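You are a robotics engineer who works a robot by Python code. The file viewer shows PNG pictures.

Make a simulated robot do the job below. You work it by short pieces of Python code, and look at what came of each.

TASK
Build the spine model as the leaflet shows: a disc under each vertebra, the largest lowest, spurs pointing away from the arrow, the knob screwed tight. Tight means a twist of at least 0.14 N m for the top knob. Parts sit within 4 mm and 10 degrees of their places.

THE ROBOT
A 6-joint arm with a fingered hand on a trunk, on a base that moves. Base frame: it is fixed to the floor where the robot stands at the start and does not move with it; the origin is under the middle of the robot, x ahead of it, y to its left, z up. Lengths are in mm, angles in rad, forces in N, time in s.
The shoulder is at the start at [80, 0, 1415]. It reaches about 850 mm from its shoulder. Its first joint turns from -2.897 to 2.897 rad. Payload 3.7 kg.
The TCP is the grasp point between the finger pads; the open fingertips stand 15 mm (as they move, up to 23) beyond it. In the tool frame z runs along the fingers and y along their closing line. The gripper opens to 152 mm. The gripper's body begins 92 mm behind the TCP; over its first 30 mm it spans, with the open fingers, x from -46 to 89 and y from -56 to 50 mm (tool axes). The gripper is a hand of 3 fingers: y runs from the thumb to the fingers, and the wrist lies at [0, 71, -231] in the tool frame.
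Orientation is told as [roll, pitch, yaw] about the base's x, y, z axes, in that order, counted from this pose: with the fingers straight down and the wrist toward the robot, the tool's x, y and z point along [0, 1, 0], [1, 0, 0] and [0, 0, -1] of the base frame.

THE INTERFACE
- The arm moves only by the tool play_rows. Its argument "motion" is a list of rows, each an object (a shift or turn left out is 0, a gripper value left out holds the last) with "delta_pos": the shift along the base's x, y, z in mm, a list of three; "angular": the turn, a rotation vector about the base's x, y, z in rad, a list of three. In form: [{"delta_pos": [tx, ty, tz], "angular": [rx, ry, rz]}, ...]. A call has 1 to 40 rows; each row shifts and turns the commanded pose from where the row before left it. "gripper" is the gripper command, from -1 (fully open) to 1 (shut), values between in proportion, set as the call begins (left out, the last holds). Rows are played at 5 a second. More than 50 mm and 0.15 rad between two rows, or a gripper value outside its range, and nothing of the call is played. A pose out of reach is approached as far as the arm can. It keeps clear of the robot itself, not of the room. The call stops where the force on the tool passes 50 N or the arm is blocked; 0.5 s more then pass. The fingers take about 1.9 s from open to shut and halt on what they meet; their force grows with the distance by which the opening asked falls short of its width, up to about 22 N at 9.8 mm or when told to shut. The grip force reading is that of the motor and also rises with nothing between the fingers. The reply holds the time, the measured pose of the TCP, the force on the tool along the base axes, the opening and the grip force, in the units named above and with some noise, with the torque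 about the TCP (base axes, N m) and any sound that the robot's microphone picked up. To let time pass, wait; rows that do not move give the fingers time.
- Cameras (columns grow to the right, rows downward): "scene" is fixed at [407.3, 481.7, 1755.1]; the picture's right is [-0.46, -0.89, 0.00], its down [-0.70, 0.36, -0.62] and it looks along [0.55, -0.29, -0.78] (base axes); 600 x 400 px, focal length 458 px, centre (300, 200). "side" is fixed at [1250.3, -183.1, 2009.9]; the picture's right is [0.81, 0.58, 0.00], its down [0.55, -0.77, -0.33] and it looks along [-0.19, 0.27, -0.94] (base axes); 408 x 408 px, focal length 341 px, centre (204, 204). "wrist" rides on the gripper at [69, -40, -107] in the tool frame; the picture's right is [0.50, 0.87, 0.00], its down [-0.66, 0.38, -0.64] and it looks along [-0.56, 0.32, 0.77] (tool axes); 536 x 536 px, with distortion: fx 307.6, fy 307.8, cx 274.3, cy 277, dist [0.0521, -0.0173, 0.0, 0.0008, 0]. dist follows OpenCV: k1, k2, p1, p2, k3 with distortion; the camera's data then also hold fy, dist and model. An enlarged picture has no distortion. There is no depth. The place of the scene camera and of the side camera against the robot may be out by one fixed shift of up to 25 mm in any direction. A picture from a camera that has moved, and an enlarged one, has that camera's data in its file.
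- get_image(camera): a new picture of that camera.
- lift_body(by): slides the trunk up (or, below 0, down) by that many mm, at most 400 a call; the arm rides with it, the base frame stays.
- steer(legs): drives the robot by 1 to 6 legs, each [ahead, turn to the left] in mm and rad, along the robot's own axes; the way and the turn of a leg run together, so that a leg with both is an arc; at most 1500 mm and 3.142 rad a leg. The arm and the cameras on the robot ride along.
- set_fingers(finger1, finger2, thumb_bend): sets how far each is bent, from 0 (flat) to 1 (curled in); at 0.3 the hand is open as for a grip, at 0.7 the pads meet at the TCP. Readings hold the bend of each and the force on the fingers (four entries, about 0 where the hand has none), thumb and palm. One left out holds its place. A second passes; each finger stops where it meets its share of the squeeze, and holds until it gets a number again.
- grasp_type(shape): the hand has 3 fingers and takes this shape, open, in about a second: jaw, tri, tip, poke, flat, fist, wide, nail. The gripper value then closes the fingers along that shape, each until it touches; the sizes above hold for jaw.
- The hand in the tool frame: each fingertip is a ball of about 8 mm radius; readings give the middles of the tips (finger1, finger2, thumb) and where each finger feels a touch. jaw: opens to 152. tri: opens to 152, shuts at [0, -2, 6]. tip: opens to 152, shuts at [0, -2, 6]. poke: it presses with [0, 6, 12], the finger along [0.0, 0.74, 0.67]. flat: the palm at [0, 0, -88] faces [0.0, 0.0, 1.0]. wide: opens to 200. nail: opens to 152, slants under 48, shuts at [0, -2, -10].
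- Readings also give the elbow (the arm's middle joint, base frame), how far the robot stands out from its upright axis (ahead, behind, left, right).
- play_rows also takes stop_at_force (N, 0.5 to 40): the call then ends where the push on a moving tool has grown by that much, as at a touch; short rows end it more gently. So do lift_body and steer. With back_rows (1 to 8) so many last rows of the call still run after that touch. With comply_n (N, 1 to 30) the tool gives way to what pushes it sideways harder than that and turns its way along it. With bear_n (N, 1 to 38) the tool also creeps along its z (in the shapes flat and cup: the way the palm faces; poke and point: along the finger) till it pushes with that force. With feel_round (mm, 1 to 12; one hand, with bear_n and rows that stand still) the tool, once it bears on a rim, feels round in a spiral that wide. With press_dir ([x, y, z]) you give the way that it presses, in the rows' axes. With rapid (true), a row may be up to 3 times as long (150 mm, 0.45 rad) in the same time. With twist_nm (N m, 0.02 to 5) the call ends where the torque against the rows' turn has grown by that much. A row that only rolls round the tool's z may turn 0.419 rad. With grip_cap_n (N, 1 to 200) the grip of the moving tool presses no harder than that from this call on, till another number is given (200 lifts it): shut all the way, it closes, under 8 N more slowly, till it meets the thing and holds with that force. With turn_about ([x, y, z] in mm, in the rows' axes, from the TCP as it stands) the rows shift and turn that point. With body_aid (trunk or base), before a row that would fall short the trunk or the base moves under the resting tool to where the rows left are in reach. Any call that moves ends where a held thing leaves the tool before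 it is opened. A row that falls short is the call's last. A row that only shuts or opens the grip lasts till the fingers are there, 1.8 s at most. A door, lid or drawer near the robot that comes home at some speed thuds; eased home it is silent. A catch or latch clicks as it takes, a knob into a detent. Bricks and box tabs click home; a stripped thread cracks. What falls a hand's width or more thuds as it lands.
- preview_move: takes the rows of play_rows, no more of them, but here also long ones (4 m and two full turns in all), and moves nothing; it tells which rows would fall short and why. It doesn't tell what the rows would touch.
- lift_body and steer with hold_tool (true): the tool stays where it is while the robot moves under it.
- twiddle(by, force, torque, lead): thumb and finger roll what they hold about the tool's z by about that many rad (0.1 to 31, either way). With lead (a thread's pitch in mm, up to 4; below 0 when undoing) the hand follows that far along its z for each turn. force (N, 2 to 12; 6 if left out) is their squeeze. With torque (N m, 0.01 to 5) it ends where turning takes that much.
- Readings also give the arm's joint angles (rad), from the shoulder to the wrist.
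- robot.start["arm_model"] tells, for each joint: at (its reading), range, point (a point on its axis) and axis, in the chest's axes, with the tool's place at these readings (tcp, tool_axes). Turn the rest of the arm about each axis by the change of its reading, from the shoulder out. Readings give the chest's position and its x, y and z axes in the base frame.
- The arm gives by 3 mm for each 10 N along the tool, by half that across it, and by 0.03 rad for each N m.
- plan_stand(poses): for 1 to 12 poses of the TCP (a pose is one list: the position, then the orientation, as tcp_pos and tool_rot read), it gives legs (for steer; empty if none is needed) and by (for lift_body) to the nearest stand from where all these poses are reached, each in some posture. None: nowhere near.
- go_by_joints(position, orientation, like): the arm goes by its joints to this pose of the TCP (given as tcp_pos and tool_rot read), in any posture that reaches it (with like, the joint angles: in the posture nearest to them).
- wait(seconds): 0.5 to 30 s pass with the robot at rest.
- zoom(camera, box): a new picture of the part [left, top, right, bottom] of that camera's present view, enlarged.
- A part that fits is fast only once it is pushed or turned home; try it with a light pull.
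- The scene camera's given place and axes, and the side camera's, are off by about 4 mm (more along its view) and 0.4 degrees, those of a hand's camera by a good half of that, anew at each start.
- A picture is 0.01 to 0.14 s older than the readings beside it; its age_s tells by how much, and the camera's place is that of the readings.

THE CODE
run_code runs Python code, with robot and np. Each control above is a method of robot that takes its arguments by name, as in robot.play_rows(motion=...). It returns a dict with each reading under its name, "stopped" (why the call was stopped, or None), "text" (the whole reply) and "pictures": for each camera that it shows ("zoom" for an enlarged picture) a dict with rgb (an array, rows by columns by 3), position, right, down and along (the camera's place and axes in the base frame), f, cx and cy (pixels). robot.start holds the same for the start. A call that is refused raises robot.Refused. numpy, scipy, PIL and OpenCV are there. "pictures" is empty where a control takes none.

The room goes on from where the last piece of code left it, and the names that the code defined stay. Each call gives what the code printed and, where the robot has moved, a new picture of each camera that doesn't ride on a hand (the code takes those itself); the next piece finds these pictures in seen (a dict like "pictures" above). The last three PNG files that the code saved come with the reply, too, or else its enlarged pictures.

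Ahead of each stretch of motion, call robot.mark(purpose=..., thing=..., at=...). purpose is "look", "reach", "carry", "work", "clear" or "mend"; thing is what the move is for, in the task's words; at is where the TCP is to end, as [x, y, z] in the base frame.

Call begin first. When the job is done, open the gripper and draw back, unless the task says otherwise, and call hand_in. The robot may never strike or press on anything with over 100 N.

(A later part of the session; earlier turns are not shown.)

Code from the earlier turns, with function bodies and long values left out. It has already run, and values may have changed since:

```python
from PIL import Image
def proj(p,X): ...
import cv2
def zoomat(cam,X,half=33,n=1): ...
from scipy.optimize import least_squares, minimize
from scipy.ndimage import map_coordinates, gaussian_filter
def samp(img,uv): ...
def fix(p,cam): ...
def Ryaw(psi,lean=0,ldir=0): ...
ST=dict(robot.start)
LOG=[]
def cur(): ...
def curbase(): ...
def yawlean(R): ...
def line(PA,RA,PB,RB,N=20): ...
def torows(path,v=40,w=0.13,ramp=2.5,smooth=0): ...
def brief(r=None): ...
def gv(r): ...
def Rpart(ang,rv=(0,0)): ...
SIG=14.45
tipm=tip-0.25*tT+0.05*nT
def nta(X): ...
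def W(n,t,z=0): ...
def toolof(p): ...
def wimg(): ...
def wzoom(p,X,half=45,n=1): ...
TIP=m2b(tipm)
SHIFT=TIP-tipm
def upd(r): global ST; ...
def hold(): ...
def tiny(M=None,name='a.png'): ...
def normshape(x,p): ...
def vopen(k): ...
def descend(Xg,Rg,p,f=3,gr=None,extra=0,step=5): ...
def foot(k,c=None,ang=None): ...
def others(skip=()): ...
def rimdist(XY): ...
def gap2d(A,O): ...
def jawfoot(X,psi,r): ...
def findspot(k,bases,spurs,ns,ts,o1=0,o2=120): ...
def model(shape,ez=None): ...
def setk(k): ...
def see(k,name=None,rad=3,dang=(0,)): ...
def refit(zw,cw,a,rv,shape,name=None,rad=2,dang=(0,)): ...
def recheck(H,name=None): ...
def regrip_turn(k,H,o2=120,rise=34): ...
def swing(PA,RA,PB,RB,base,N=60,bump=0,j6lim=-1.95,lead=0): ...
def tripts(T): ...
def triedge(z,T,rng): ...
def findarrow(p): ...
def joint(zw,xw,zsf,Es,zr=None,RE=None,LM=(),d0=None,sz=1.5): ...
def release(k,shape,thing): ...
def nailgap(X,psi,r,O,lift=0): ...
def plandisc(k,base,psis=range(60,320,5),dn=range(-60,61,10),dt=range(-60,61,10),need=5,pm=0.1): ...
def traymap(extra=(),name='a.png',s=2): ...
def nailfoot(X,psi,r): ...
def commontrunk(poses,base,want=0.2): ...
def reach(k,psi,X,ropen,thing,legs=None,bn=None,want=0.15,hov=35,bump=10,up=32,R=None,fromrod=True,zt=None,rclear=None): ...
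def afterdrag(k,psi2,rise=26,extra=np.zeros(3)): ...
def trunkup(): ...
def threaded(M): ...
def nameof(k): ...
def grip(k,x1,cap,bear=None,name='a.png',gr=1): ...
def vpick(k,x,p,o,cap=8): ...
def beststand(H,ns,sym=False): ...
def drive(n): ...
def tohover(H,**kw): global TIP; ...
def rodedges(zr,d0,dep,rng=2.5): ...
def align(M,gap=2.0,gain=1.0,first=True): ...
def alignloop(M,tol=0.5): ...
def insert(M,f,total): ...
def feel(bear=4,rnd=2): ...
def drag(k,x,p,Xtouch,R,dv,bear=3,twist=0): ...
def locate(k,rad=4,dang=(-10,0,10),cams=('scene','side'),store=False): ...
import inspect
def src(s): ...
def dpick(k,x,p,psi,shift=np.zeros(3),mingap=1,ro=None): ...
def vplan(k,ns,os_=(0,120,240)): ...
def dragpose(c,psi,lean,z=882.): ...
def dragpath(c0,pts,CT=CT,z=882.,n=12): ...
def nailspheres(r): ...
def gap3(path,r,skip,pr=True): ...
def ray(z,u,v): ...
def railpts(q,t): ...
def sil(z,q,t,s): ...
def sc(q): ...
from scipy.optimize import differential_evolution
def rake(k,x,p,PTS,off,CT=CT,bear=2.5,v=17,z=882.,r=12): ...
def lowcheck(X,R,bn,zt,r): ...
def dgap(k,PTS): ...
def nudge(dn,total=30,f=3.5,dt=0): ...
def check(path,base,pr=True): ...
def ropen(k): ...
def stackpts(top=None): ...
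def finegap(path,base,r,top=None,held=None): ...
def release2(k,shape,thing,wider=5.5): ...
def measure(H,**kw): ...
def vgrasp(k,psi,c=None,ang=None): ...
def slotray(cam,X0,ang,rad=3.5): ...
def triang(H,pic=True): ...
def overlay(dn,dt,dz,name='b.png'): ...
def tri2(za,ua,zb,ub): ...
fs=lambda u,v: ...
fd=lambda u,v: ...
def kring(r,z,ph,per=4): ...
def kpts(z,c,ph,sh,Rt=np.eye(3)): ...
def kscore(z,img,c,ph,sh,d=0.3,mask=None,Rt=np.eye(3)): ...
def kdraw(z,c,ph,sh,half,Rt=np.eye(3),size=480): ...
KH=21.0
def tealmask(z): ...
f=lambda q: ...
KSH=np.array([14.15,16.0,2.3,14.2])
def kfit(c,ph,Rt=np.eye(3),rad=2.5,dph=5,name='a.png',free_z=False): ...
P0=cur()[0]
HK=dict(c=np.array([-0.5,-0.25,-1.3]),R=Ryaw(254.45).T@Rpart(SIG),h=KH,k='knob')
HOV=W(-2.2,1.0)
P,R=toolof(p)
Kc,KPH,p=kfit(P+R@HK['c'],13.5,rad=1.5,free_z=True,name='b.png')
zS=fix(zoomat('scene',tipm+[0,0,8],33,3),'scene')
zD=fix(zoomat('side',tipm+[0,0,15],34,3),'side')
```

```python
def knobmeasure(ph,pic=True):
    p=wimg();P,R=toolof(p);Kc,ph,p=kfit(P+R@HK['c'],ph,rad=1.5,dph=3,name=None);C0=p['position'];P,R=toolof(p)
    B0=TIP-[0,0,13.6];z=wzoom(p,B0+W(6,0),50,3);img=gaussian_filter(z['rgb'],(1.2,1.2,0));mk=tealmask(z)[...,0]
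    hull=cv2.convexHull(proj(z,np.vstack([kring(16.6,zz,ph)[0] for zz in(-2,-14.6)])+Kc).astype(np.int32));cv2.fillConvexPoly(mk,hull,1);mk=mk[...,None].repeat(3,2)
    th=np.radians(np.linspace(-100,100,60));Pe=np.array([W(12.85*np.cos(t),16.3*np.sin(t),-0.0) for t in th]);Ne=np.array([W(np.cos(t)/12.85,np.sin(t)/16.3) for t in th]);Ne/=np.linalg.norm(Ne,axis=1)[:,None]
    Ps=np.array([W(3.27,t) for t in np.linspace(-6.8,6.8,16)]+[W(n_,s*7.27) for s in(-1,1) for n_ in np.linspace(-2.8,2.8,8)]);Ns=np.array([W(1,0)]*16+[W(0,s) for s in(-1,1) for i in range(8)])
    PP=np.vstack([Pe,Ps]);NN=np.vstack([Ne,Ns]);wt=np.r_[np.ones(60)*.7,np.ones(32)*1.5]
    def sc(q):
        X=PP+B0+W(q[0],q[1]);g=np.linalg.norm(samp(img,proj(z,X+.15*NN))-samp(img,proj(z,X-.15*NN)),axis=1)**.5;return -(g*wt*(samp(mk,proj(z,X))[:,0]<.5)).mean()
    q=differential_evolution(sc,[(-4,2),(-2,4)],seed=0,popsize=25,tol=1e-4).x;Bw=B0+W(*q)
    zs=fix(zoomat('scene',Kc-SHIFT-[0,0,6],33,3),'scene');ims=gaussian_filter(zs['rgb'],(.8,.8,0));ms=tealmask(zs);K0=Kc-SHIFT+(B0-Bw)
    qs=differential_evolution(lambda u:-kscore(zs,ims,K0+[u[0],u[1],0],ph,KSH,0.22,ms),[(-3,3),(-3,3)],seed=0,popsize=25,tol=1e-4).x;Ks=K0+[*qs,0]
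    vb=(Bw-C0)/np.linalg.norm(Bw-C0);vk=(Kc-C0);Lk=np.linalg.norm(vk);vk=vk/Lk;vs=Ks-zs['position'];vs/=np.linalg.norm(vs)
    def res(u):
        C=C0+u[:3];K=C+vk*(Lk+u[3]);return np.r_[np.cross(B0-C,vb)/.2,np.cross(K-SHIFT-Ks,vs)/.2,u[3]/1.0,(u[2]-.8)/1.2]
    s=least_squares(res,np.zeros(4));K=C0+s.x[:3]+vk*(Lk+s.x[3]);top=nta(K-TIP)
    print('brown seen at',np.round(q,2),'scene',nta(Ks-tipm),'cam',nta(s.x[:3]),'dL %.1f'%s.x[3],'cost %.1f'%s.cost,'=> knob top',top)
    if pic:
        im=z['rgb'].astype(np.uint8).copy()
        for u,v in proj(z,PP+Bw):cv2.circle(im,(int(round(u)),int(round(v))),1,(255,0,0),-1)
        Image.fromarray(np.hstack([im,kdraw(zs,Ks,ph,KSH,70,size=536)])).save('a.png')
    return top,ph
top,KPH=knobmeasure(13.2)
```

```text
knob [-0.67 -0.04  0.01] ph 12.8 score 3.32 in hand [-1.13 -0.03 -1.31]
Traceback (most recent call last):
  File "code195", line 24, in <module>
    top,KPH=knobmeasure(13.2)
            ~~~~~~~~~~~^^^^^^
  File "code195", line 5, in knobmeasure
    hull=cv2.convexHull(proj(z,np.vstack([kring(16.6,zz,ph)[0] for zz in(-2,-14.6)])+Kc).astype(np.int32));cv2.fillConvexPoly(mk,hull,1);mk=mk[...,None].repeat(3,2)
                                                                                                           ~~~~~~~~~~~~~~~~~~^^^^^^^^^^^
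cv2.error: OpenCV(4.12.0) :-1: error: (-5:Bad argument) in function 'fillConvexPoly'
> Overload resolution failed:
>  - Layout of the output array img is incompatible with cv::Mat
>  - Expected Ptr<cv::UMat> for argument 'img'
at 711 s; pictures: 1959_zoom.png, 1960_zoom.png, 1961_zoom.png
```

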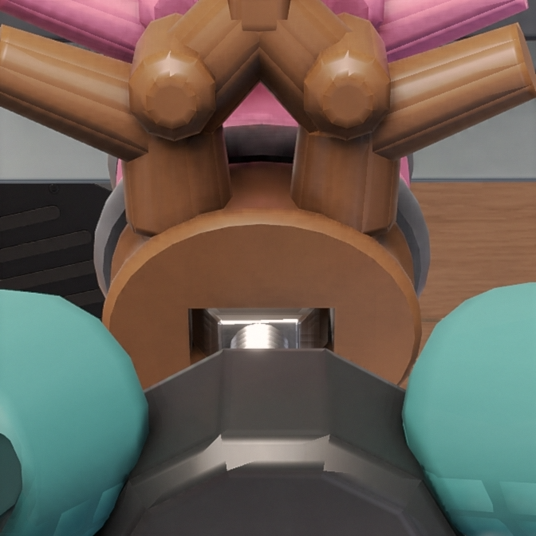

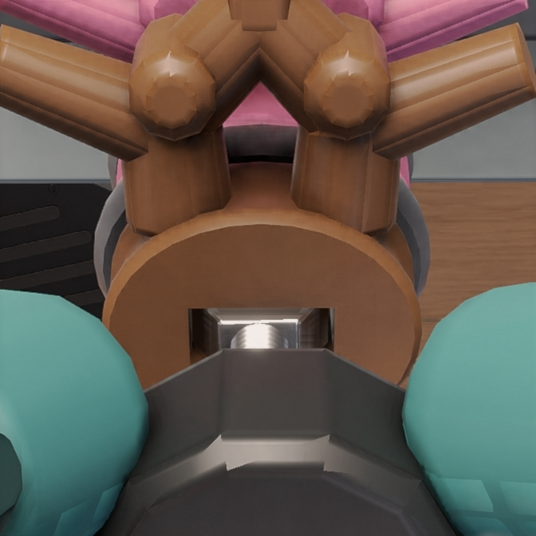

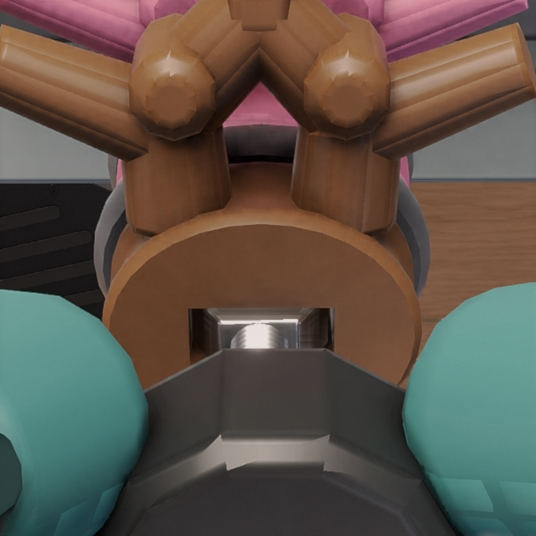

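```python
s_=inspect.getsource(knobmeasure).replace("mk=tealmask(z)[...,0]","mk=np.ascontiguousarray(tealmask(z)[...,0])");SRC_km=s_;exec(s_,globals())
top,KPH=knobmeasure(13.2)
```

```text
knob [-0.67 -0.05  0.01] ph 12.8 score 3.32 in hand [-1.13 -0.02 -1.31]
brown seen at [-2.81  0.8 ] scene [ 1.02 -3.12 27.8 ] cam [ 3.58 -1.    1.7 ] dL 0.1 cost 1.8 => knob top [-0.04 -1.17 29.4 ]
at 711 s; pictures: a.png
```

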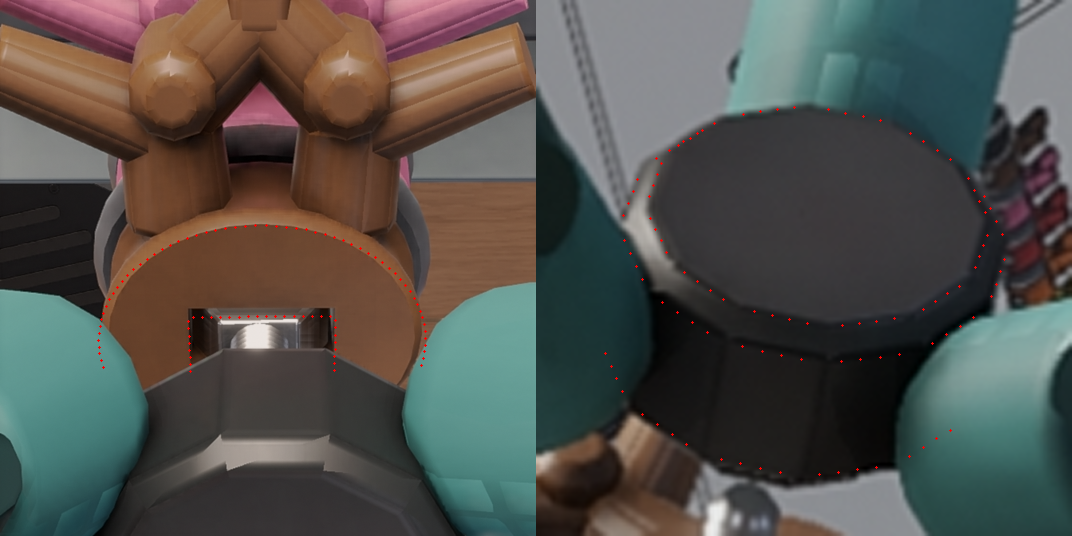

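```python
s_=SRC_km.replace("W(12.85*np.cos(t),16.3*np.sin(t),-0.0)","W(11.85*np.cos(t),15.3*np.sin(t),-0.0)").replace("B0=TIP-[0,0,13.6]","B0=TIP-[0,0,13.6]+W(0,-0.45)");SRC_km=s_;exec(s_,globals())
top,KPH=knobmeasure(13.2)
```

```text
knob [-0.65 -0.08  0.01] ph 13.1 score 3.29 in hand [-1.11  0.   -1.3 ]
brown seen at [-1.85  1.27] scene [ 0.98 -3.08 27.8 ] cam [ 2.67 -1.16  1.21] dL -0.8 cost 1.2 => knob top [-0.39 -1.36 29.63]
at 711 s; pictures: a.png
```

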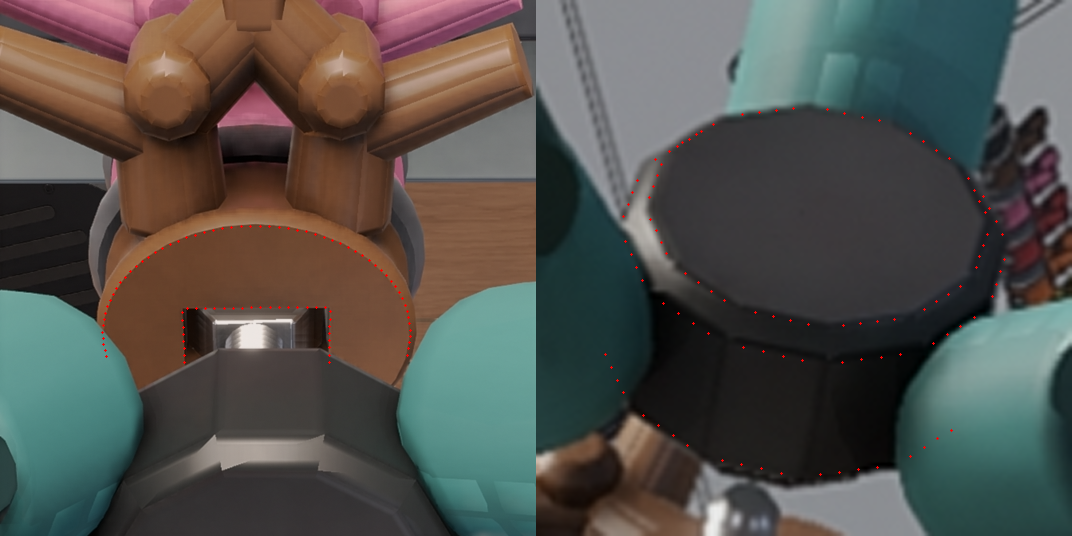

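```python
d=W(0.35,1.35);r=upd(robot.play_rows(motion=[dict(delta_pos=(d*a+[0,0,-6.3*c]).tolist()) for a,c in((.6,.35),(.4,.45),(0,.2))],stop_at_force=2));brief()
top,KPH=knobmeasure(13.1)
```

```text
t 712.6 stop None tcp [ 940.8   -1.3 1183.2] psi -105.8 lean [-0.17  0.05] F [0.3, -1.8, 0.5] w 30.0 gf 9.2 ff [7.2, 7.5, 0.0, 0.0, 7.1, 0.0] q [0.761, 1.11, 0.0, 0.815, 0.726, -1.845, 1.796] chest [296.4, 56.6, 1475.5]
knob [-0.43 -0.08 -0.01] ph 12.5 score 3.20 in hand [-0.89 -0.06 -1.29]
brown seen at [0.3  1.88] scene [ 1.12 -1.76 21.97] cam [ 0.61 -1.87  1.55] dL -0.5 cost 0.3 => knob top [-0.26  0.24 23.91]
at 713 s; pictures: scene, side, a.png
```

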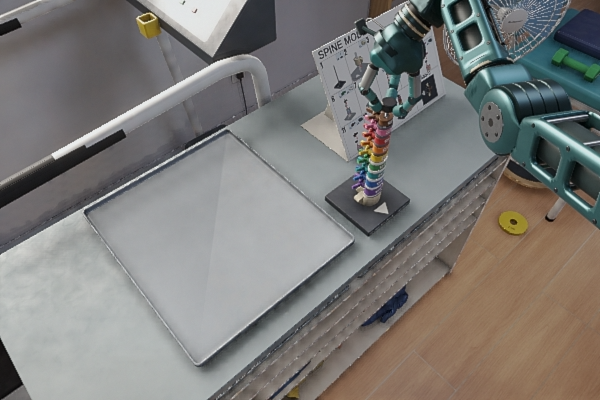

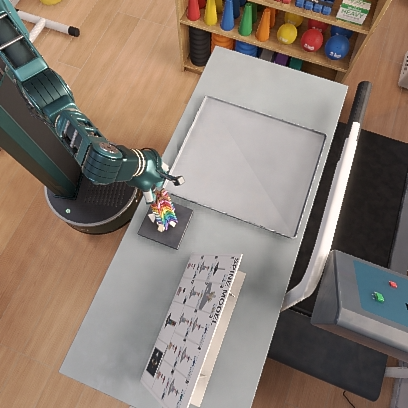

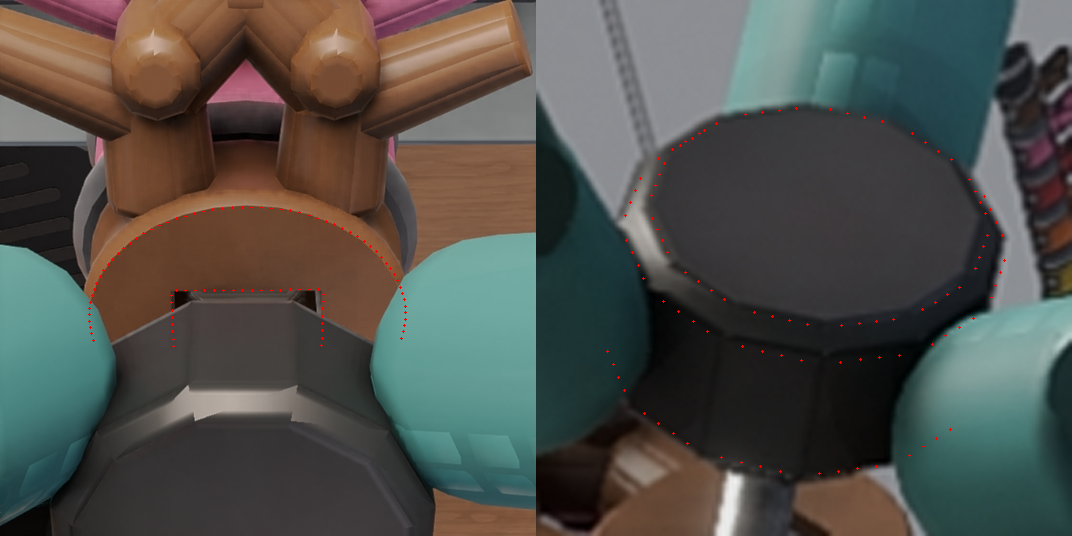

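```python
z0=cur()[0][2];rows=[dict(delta_pos=W(0.2,-0.2,-1.2).tolist())]+[dict(delta_pos=[0,0,-1.5])]*11
r=upd(robot.play_rows(motion=rows,stop_at_force=2.5));brief();hold();print('down',z0-cur()[0][2]);print(r['text'])
top,KPH=knobmeasure(13)
```

```text
t 715.4 stop stopped in row 12: the force on the tool changed by as much as was asked; the commanded pose now lies on the row's line, as far along as the tool got tcp [ 941.6   -3.  1170.9] psi -105.8 lean [-0.2  -0.06] F [0.0, 0.1, 0.2] w 30.5 gf 9.0 ff [7.6, 7.1, 0.0, 0.1, 7.4, 0.0] q [0.761, 1.1, 0.0, 0.791, 0.721, -1.819, 1.772] chest [296.1, 56.8, 1475.5]
   w 30.5 ff [7.6, 7.1, 0.0, 0.1, 7.4, 0.0] tips [[18.3, 10.4, 5.9], [-19.2, 11.6, 5.0], [-0.5, -21.0, 5.5]] touch [[13.5, 7.6, 6.3], [-14.0, 8.6, 5.2], [-0.3, -15.2, 4.6]]
down 12.299999999999955
t: 715.4
tcp_pos: [941.6, -3.0, 1170.9]
tool_rot: [0.002, -0.003, -1.846]
wrist_force: [0.0, 0.1, 0.2]
ft_torque: [-0.02, -0.02, 0.05]
grip_width: 30.5
gripper_force: 9.0
shape: tip
bend: [0.64, 0.63, 0.62]
finger forces: [7.6, 7.1, 0.0, 0.1, 7.4, 0.0]
fingertips: [[18.3, 10.4, 5.9], [-19.2, 11.6, 5.0], [-0.5, -21.0, 5.5]]
touch: [[13.5, 7.6, 6.3], [-14.0, 8.6, 5.2], [-0.3, -15.2, 4.6]]
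joint angles: [0.761, 1.1, 0.0, 0.791, 0.721, -1.819, 1.772]
elbow: [673.5, 3.9, 1351.9]
joints allow a turn about the tool's z of: [1.222, -0.349]
trunk travel left (down, up): [-837.0, 3.0]
robot x, y, heading: [294.6, 53.9, 0.476]
stands out: [656.0, 268.0, 304.0, 461.0]
chest position: [296.1, 56.8, 1475.5]
chest axes: [[0.8894, 0.4571, 0.0001], [-0.4571, 0.8894, 0.0], [-0.0001, 0.0, 1.0]]
stopped in row 12: the force on the tool changed by as much as was asked; the commanded pose now lies on the row's line, as far along as the tool got
knob [-0.6  -0.26  0.01] ph 13.9 score 3.22 in hand [-1.01  0.17 -1.31]
brown seen at [-1.48  1.07] scene [ 1.14 -1.28 10.49] cam [ 2.26 -0.94  1.01] dL -0.4 cost 0.8 => knob top [ 0.17 -0.12 11.82]
at 715 s; pictures: scene, side, a.png
```

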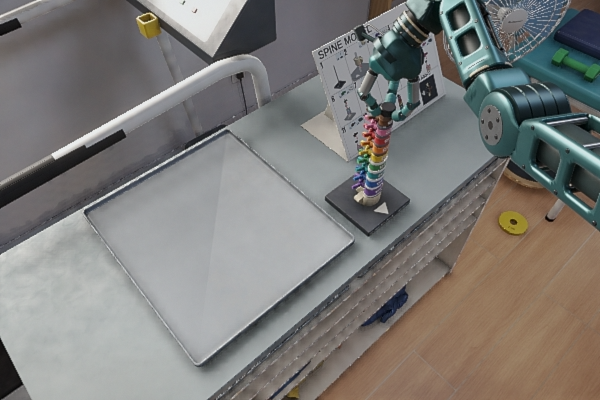

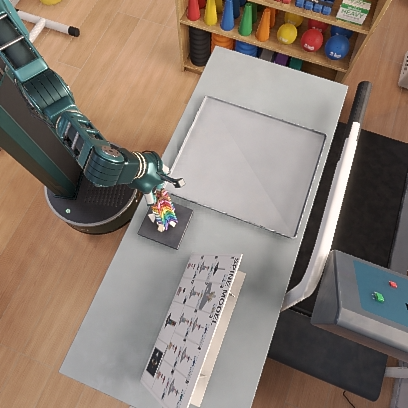

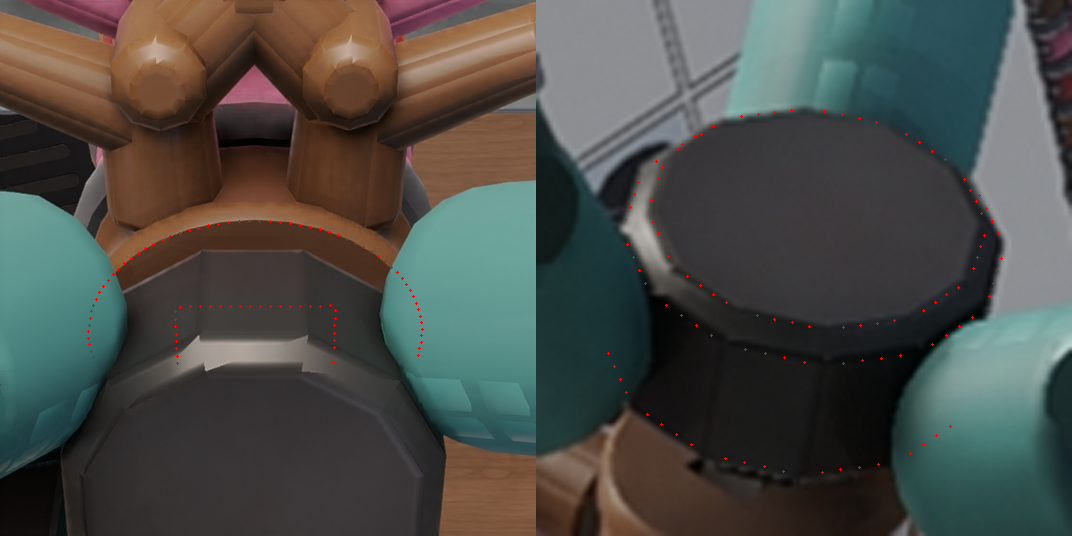

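```python
robot.mark(purpose='work',thing='knob (screw it on)',at=np.round(cur()[0]-[0,0,4]).tolist())
r=upd(robot.twiddle(by=6.3,lead=1.25,force=6,torque=0.1));print(r['text'])
def knobscene(ph=None,name='a.png'):
    zs=fix(zoomat('scene',tipm+[0,0,2],33,3),'scene');ims=gaussian_filter(zs['rgb'],(.8,.8,0));ms=tealmask(zs)
    rs=differential_evolution(lambda u:-kscore(zs,ims,tipm+W(u[2],-u[2]*0,u[0]),u[1],KSH,0.22,ms),[(4,14),(0,30),(-1,1)],seed=0,popsize=25,tol=1e-4);u=rs.x
    print('knob top %.2f ph %.1f side %.2f score %.2f'%(*u,-rs.fun));im=kdraw(zs,tipm+W(u[2],0,u[0]),u[1],KSH,90,size=540)
    p=wimg();Image.fromarray(np.hstack([im,cv2.resize(wzoom(p,TIP+[0,0,3],100,2)['rgb'],(540,540)).astype(np.uint8)])).save(name);return u
u=knobscene()
```

```text
t: 771.6
tcp_pos: [940.5, -1.7, 1169.5]
tool_rot: [-0.001, 0.002, -2.398]
wrist_force: [0.4, 0.4, -0.7]
mean force: [-0.16, 0.11, -0.12]
ft_torque: [-0.02, 0.02, -0.03]
grip_width: 39.0
gripper_force: 0.0
shape: tip
bend: [0.59, 0.59, 0.59]
finger forces: [0.1, 0.0, 0.0, 0.1, 0.0, 0.0]
fingertips: [[25.0, 13.5, 6.5], [-25.4, 13.5, 7.4], [0.1, -29.1, 5.9]]
joint angles: [0.744, 0.942, 0.0, 1.131, 0.581, -1.642, 2.302]
elbow: [653.1, 15.5, 1303.7]
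trunk travel left (down, up): [-837.0, 3.0]
robot x, y, heading: [294.6, 53.9, 0.476]
stands out: [629.0, 268.0, 304.0, 431.0]
chest position: [296.4, 56.7, 1475.5]
chest axes: [[0.8894, 0.4571, 0.0], [-0.4571, 0.8894, 0.0001], [0.0001, -0.0001, 1.0]]
fingers rolled: 6.301
strokes: 8
knob top 10.61 ph 2.2 side 0.51 score 3.05
at 772 s; pictures: scene, side, a.png
```

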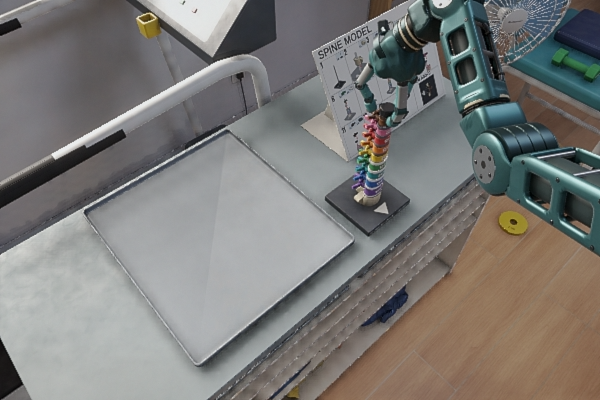

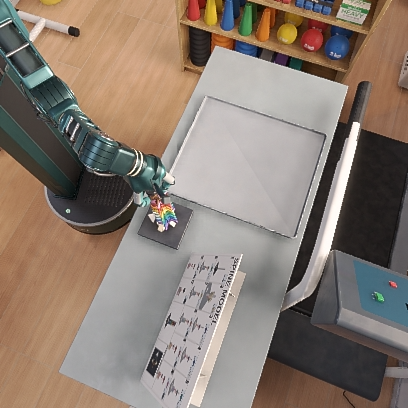

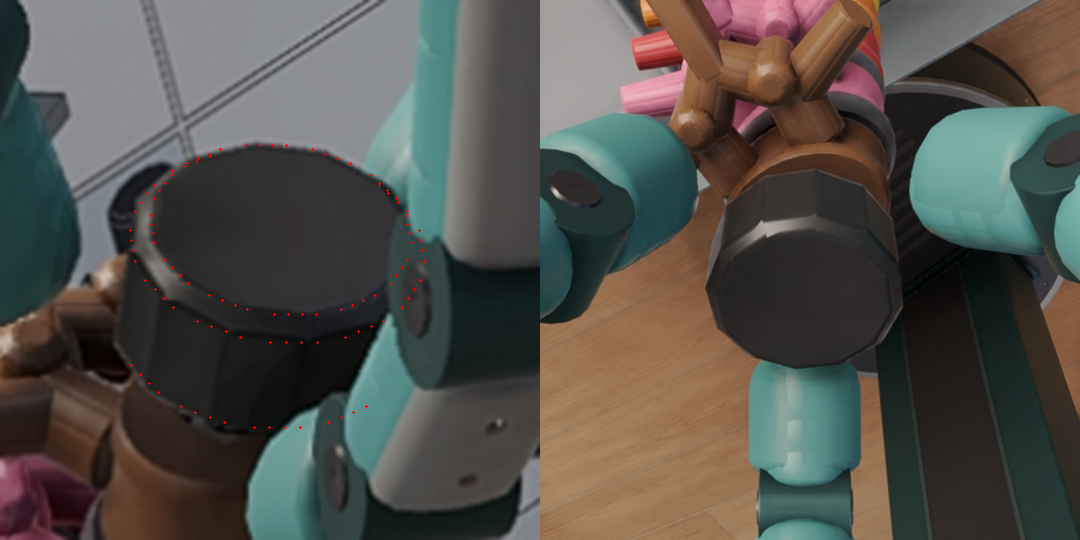

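```python
r=upd(robot.twiddle(by=19,lead=1.25,force=9,torque=0.2));print(r['text']);u=knobscene()
```

```text
Traceback (most recent call last):
  File "code201", line 2, in <module>
    r=upd(robot.twiddle(by=19,lead=1.25,force=9,torque=0.2));print(r['text']);u=knobscene()
          ~~~~~~~~~~~~~^^^^^^^^^^^^^^^^^^^^^^^^^^^^^^^^^^^^
Refused: the controller broke the call off; the robot may have moved
at 833 s; pictures: scene, side
```

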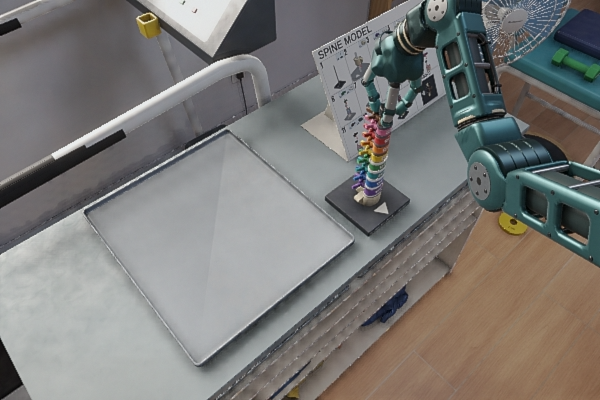

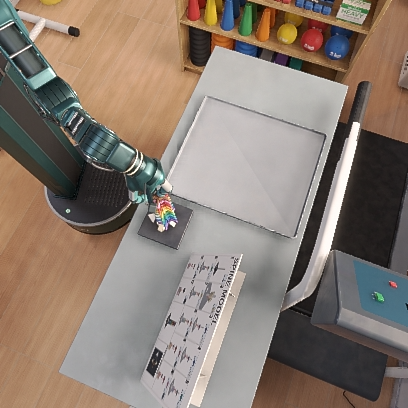

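```python
r=upd(robot.wait(seconds=0.5));print(r['text']);u=knobscene()
```

```text
t: 833.9
tcp_pos: [939.1, -1.1, 1164.6]
tool_rot: [-0.024, 0.004, -2.755]
wrist_force: [0.3, -0.7, 0.7]
mean force: [-0.22, -0.03, 0.29]
ft_torque: [0.03, -0.01, -0.01]
grip_width: 39.4
gripper_force: 0.1
shape: tip
bend: [0.6, 0.6, 0.59]
finger forces: [0.1, 0.0, 0.0, 0.1, 0.1, 0.0]
fingertips: [[22.9, 13.4, 6.6], [-22.6, 13.1, 6.4], [-0.2, -27.9, 5.1]]
joint angles: [0.721, 0.88, 0.0, 1.25, 0.41, -1.541, 2.63]
elbow: [638.9, 25.1, 1283.6]
trunk travel left (down, up): [-837.0, 3.0]
robot x, y, heading: [294.6, 53.9, 0.476]
stands out: [619.0, 268.0, 304.0, 450.0]
chest position: [296.4, 56.7, 1475.5]
chest axes: [[0.8894, 0.4571, -0.0001], [-0.4571, 0.8894, 0.0002], [0.0001, -0.0001, 1.0]]
knob top 10.20 ph 1.0 side -0.09 score 2.42
at 834 s; pictures: scene, side, a.png
```

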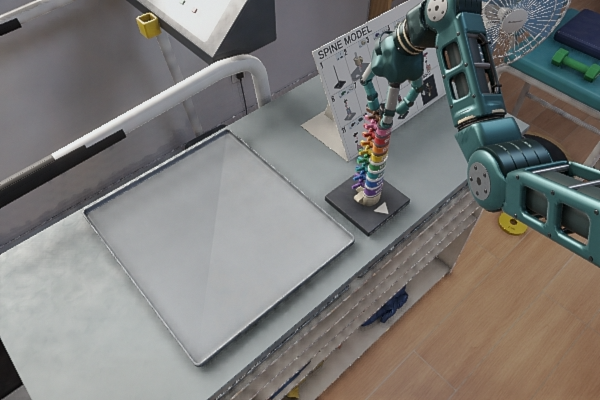

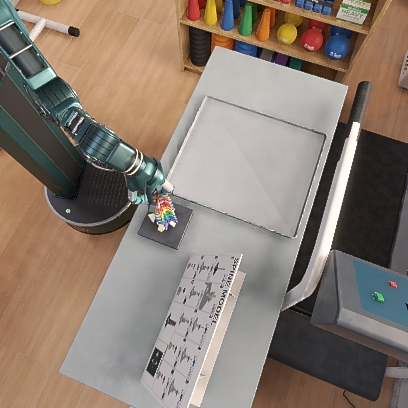

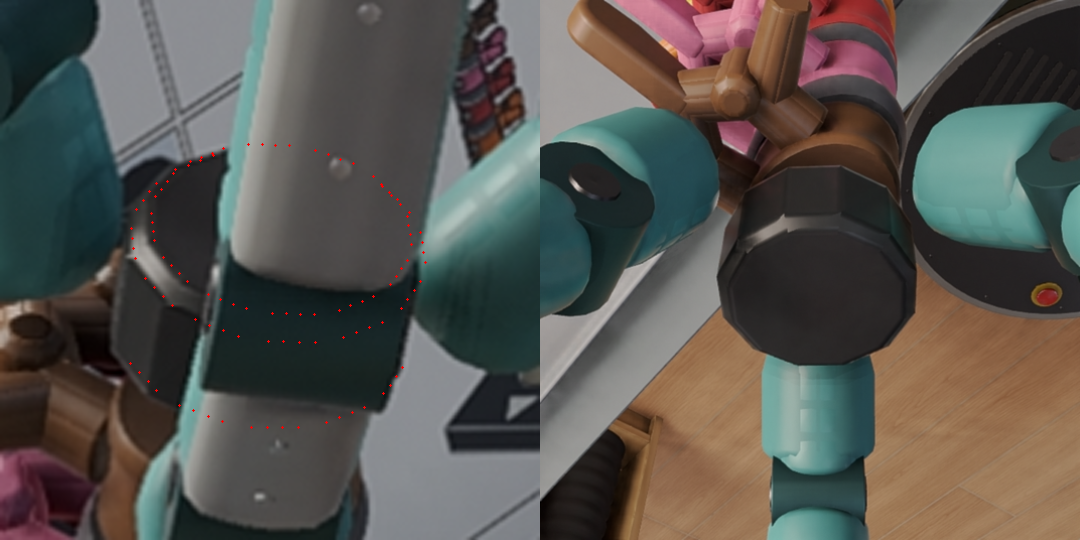

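```python
def kwhere(z0=None,name='a.png'):
    p=wimg();P,R=toolof(p);c=TIP+W(-1.5,1,(z0 or 9.3)-1);z=wzoom(p,c-[0,0,6],80,3);img=gaussian_filter(z['rgb'],(1,1,0));mk=tealmask(z)
    f=lambda q:-kscore(z,img,c+[q[0],q[1],q[3]],q[2],KSH,0.18,mk)
    rs=differential_evolution(f,[(-4,4),(-4,4),(0,30),(-2.5,2.5)],seed=0,popsize=25,maxiter=120,tol=1e-3);q=rs.x;cc=c+[q[0],q[1],q[3]]
    print('knob from tip',nta(cc-TIP),'ph %.1f score %.2f'%(q[2],-rs.fun),'from hand (world)',cc-P,'in hand',R.T@(cc-P))
    if name:Image.fromarray(kdraw(z,cc,q[2],KSH,190,size=700)).save(name)
    return cc-P,q[2],R
dv,ph,Rk=kwhere();brief()
```

```text
knob from tip [-1.95  0.54  9.51] ph 24.7 score 4.88 from hand (world) [ 0.19 -0.01  6.55] in hand [-0.09 -0.21 -6.55]
t 833.9 stop None tcp [ 939.1   -1.1 1164.6] psi -157.8 lean [1.36 0.31] F [0.3, -0.7, 0.7] w 39.4 gf 0.1 ff [0.1, 0.0, 0.0, 0.1, 0.1, 0.0] q [0.721, 0.88, 0.0, 1.25, 0.41, -1.541, 2.63] chest [296.4, 56.7, 1475.5]
at 834 s; pictures: a.png
```

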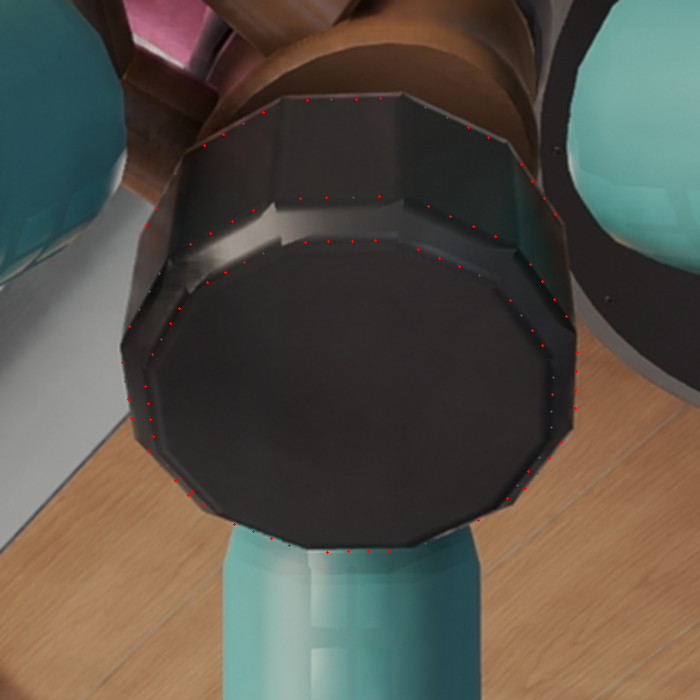

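```python
P,R=cur();PA=P+[0.2,0,4];path=line(P,R,PA,Ryaw(262),30);b=curbase();assert check(path,b)>0.03;assert check(line(PA,Ryaw(262),PA,Ryaw(187),30),b)>0.03
robot.mark(purpose='work',thing='knob (screw it on)',at=np.round(PA-[0,0,2]).tolist())
rows=torows(path,w=0.145,ramp=1);rows[0]['delta_pos'][2]+=2
for rw in rows[1:]:rw['delta_pos'][2]-=2/(len(rows)-1)
r=upd(robot.play_rows(motion=rows,gripper=gv(29.5)));brief();dv,ph,Rk=kwhere(name=None);u=knobscene()
```

```text
margin min 0.137 end 0.137, max joint step 0.04, max lean 1.4, zmin 1165 q end [ 0.76  1.13  0.71  0.73 -1.87  1.64]
margin min 0.123 end 0.123, max joint step 0.05, max lean 0.0, zmin 1169 q end [ 0.68  0.85  1.34  0.21 -1.52  2.88]
t 836.1 stop None tcp [ 940.8   -1.6 1168.3] psi -98.1 lean [0.23 0.02] F [-0.2, -0.4, 0.0] w 43.9 gf 0.0 ff [0.1, 0.0, 0.1, 0.0, 0.0, 0.0] q [0.761, 1.159, 0.0, 0.649, 0.728, -1.843, 1.618] chest [296.3, 56.8, 1475.5]
knob from tip [-1.37  1.15 10.8 ] ph 26.1 score 4.37 from hand (world) [-0.75 -1.51  2.76] in hand [-0.53  1.59 -2.77]
knob top 9.90 ph 28.5 side 0.06 score 4.22
at 836 s; pictures: scene, side, a.png
```

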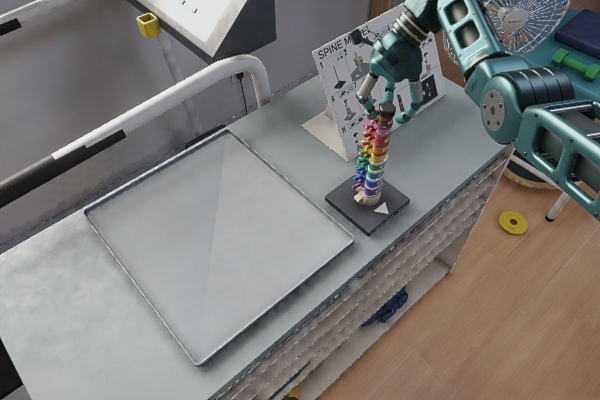

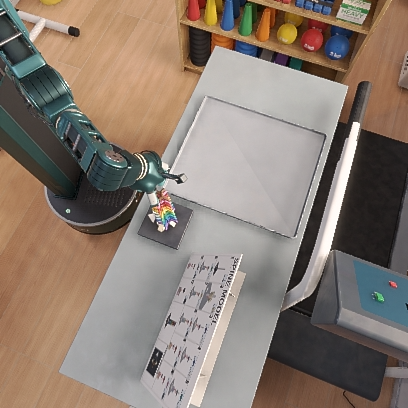

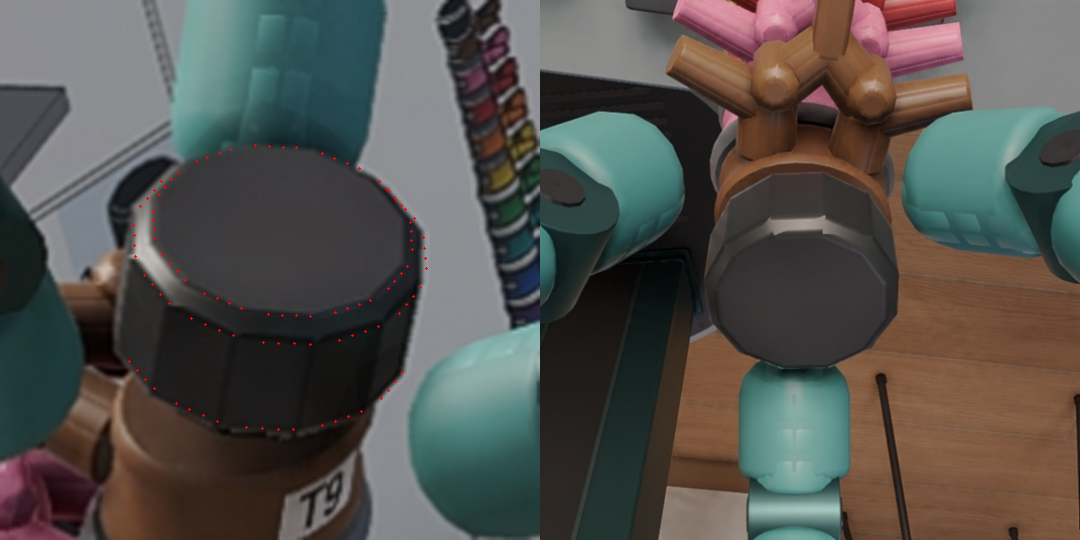

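```python
SW=np.radians(75);DS=np.array([0.95,1.9,0]);TURNED=[0.]
def fwd(pre=None,tw=0.09,cap=6):
    rows=[] if pre is None else[dict(delta_pos=list(map(float,pre)))]
    if rows:upd(robot.play_rows(motion=rows))
    p0=np.degrees(yawlean(cur()[1])[0])%360
    rows=[dict(delta_pos=[0,0,0])]+[dict(delta_pos=((DS-[0,0,.22])/9).tolist(),angular=[0,0,-SW/9])]*9
    r=upd(robot.play_rows(motion=rows,gripper=gv(14),grip_cap_n=cap,twist_nm=tw));p1=np.degrees(yawlean(cur()[1])[0])%360;TURNED[0]+=p0-p1
    print('t',r['t'],'psi %.0f->%.0f'%(p0,p1),'stop',r['stopped'],'F',r['wrist_force'],'T',r['ft_torque'],'ff',r['finger forces'],'tcp',r['tcp_pos'],[l for l in r['text'].split('\n') if 'heard' in l]);return r
r=fwd(pre=[-0.75,-1.5,0.5]);hold();dv,ph,Rk=kwhere()
```

```text
t 839.4 psi 262->187 stop None F [0.3, 0.4, 0.1] T [0.02, -0.01, 0.04] ff [3.2, 2.2, 0.1, 0.1, 3.1, 0.0] tcp [941.3, -2.1, 1167.5] []
   w 30.2 ff [3.2, 2.2, 0.1, 0.1, 3.1, 0.0] tips [[19.2, 11.1, 4.4], [-19.1, 11.0, 5.0], [0.2, -22.4, 6.6]] touch [[14.1, 7.9, 5.2], [-14.7, 7.0, 4.8], [1.5, -14.7, 5.6]]
knob from tip [-1.25  0.59  7.83] ph 12.5 score 4.70 from hand (world) [-0.54  0.19  3.48] in hand [-0.27  0.51 -3.48]
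at 839 s; pictures: scene, side, a.png
```

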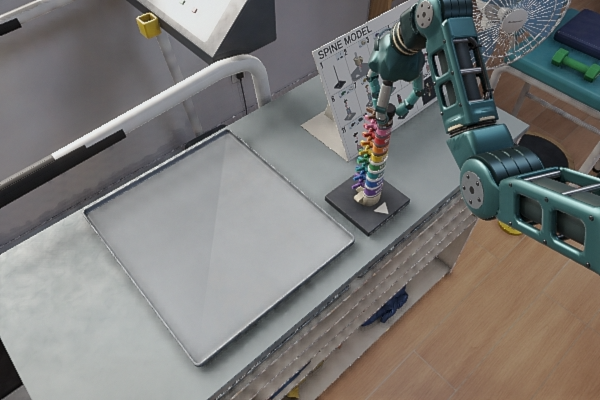

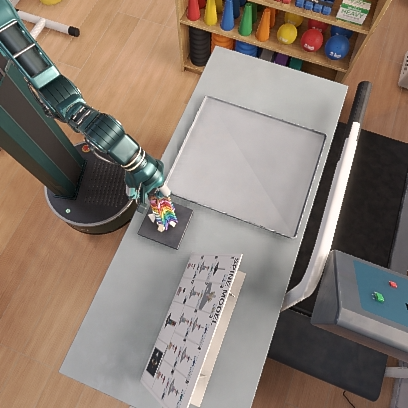

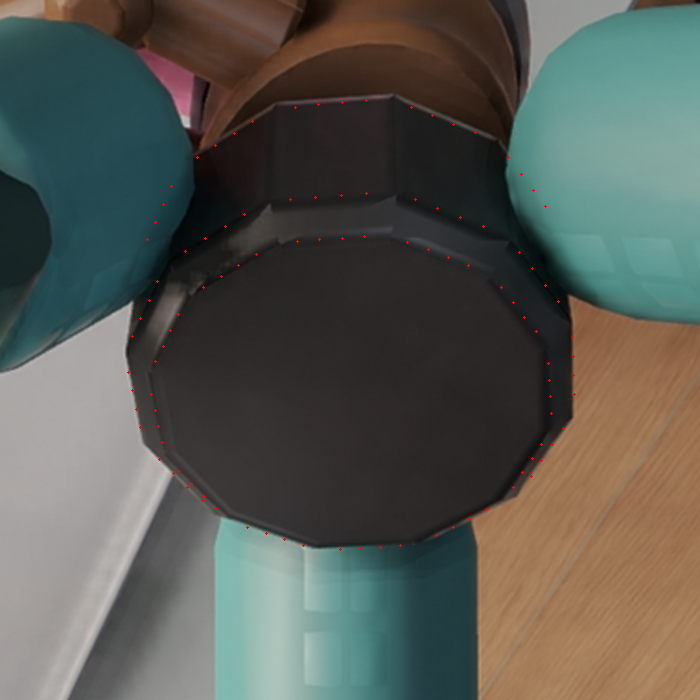

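```python
def back(ang=SW):
    f=ang/SW;n=int(np.ceil((ang-0.12)/0.4));z=-cur()[1][:,2]
    rows=[dict(delta_pos=[0,0,0]),dict(delta_pos=(-DS*f).tolist(),angular=[0,0,0.12])]+[dict(delta_pos=[0,0,0],angular=[0,0,(ang-0.12)/n])]*n
    try:r=upd(robot.play_rows(motion=rows,gripper=gv(28)))
    except robot.Refused as e:
        print('refused',e);n=int(np.ceil(ang/0.147));rows=[dict(delta_pos=[0,0,0])]+[dict(delta_pos=(-DS*f/n).tolist(),angular=[0,0,ang/n])]*n;r=upd(robot.play_rows(motion=rows,gripper=gv(28)))
    assert r['stopped'] is None;return r
for i in range(4):
    back();print('  back psi %.1f'%(np.degrees(yawlean(cur()[1])[0])%360),end=' ');dv,ph,Rk=kwhere(name=None)
    if np.linalg.norm(dv[:2])>2.2:print('off centre');break
    r=fwd()
    if r['stopped'] or np.abs(r['wrist_force']).max()>3:break
print(TURNED);tiny()
```

```text
back psi 262.0 knob from tip [-1.07  1.01 10.68] ph 8.6 score 4.50 from hand (world) [0.82 2.85 2.92] in hand [ 0.41 -2.94 -2.92]
off centre
[np.float64(75.172062721164)]
at 842 s; pictures: scene, side, a.png
```

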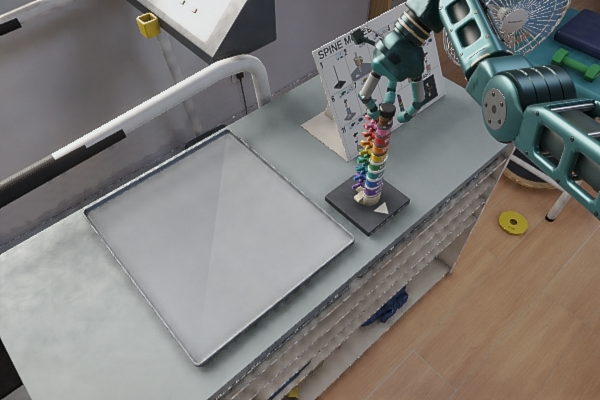

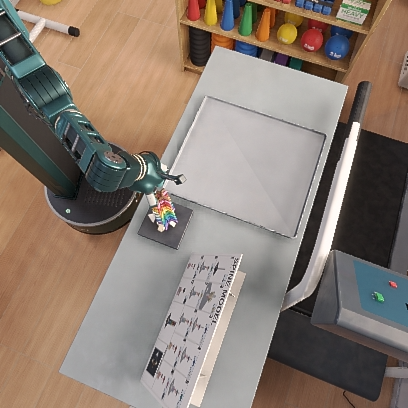

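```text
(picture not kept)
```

```python
for l in LOG[-6:]:print(l['t'],l['tcp_pos'],l['tool_rot'],l['chest position'],l['wrist_force'],l['grip_width'])
dv,ph,Rk=kwhere(name=None);u=knobscene()
```

```text
771.6 [940.5, -1.7, 1169.5] [-0.001, 0.002, -2.398] [296.4, 56.7, 1475.5] [0.4, 0.4, -0.7] 39.0
833.9 [939.1, -1.1, 1164.6] [-0.024, 0.004, -2.755] [296.4, 56.7, 1475.5] [0.3, -0.7, 0.7] 39.4
836.1 [940.8, -1.6, 1168.3] [-0.001, 0.004, -1.712] [296.3, 56.8, 1475.5] [-0.2, -0.4, 0.0] 43.9
836.5 [939.7, -3.2, 1168.2] [-0.002, 0.006, -1.714] [296.4, 56.7, 1475.5] [0.8, 0.5, 0.7] 43.9
839.4 [941.3, -2.1, 1167.5] [-0.006, 0.002, -3.026] [296.6, 56.9, 1475.5] [0.3, 0.4, 0.1] 30.2
841.7 [938.6, -5.2, 1169.0] [-0.002, 0.001, -1.71] [296.5, 56.8, 1475.5] [0.3, -0.2, -0.5] 40.6
knob from tip [-0.98  0.98 10.76] ph 9.1 score 4.48 from hand (world) [0.91 2.85 2.99] in hand [ 0.5  -2.95 -3.  ]
knob top 9.47 ph 29.8 side 0.00 score 4.01
at 842 s; pictures: a.png
```

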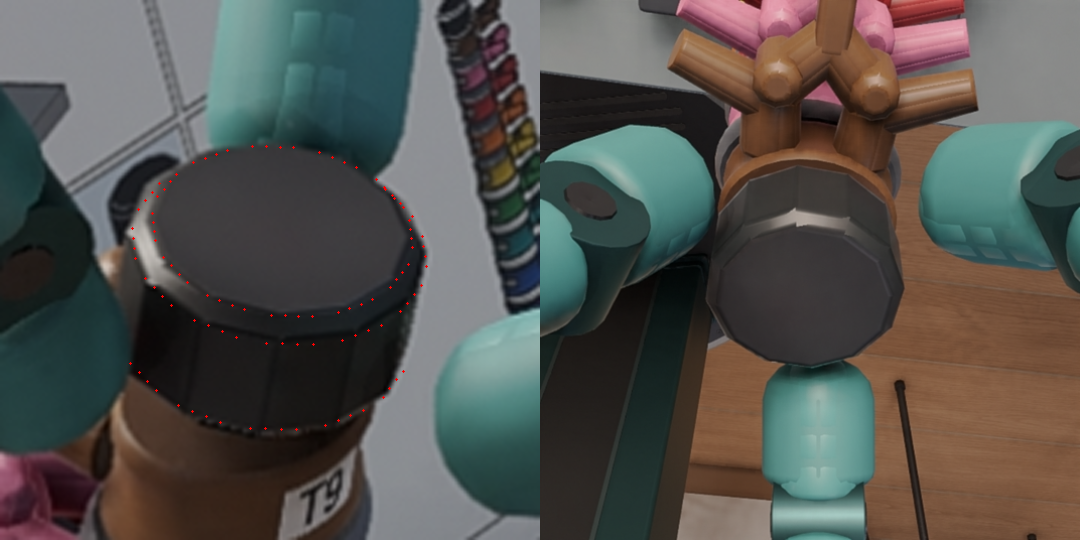

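```python
TA=np.array([939.7,-2.4,1168.9]);TB=np.array([940.5,-2.0,1167.9])
def psi_now():return np.degrees(yawlean(cur()[1])[0])%360
def fwd(tw=0.09,cap=6,to=187):
    P=cur()[0];e=TA-P;p0=psi_now();ang=np.radians(p0-to);n=int(np.ceil(ang/0.147));TA[2]-=.2;TB[2]-=.2
    rows=[dict(delta_pos=e.tolist()),dict(delta_pos=[0,0,0])] if np.linalg.norm(e[:2])>1.2 else[dict(delta_pos=[0,0,0])]
    d=TB-(TA if len(rows)>1 else P)
    rows+=[dict(delta_pos=(d/n).tolist(),angular=[0,0,-ang/n])]*n
    r=upd(robot.play_rows(motion=rows,gripper=gv(14),grip_cap_n=cap,twist_nm=tw));p1=psi_now();TURNED[0]+=p0-p1
    print('t',r['t'],'psi %.0f->%.0f'%(p0,p1),'stop',r['stopped'],'F',r['wrist_force'],'T',r['ft_torque'],'ff',r['finger forces'],'tcp',r['tcp_pos'],[l for l in r['text'].split('\n') if 'heard' in l]);return r
def back(to=262):
    ang=np.radians(to-psi_now());n=int(np.ceil((ang-0.14)/0.33));e=TA-cur()[0]
    rows=[dict(delta_pos=[0,0,0])]+[dict(delta_pos=[0,0,0],angular=[0,0,(ang-0.14)/n])]*n+[dict(delta_pos=e.tolist(),angular=[0,0,0.14])]
    r=upd(robot.play_rows(motion=rows,gripper=gv(29.5)));assert r['stopped'] is None;print('  back',r['tcp_pos'],end=' ');return r
for i in range(4):
    r=fwd()
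    if r['stopped'] or np.abs(r['wrist_force']).max()>3:break
    back();dv,ph,Rk=kwhere(name=None)
    if np.linalg.norm(dv[:2])>3:print('off centre');break
print(TURNED);u=knobscene()
```

```text
t 844.5 psi 262->187 stop None F [-1.4, -1.4, -0.4] T [0.0, 0.02, 0.01] ff [4.7, 3.3, 0.1, 0.0, 2.2, 0.1] tcp [940.7, -2.3, 1167.4] []
  back [941.6, -1.5, 1168.8] knob from tip [ 0.68  0.79 10.8 ] ph 3.9 score 4.39 from hand (world) [-1.03 -0.67  3.03] in hand [-0.92  0.81 -3.03]
t 849.6 psi 262->187 stop None F [-0.5, 0.1, 1.7] T [0.01, 0.05, 0.04] ff [5.0, 5.9, 0.1, 0.0, 5.4, 0.0] tcp [940.5, -0.4, 1167.5] []
  back [939.2, -5.0, 1167.9] knob from tip [-0.31  0.56  9.66] ph 18.1 score 4.52 from hand (world) [2.54 2.42 3.92] in hand [ 2.2  -2.75 -3.92]
off centre
[np.float64(225.85853043912604)]
knob top 9.21 ph 19.7 side 0.20 score 4.12
at 852 s; pictures: scene, side, a.png
```

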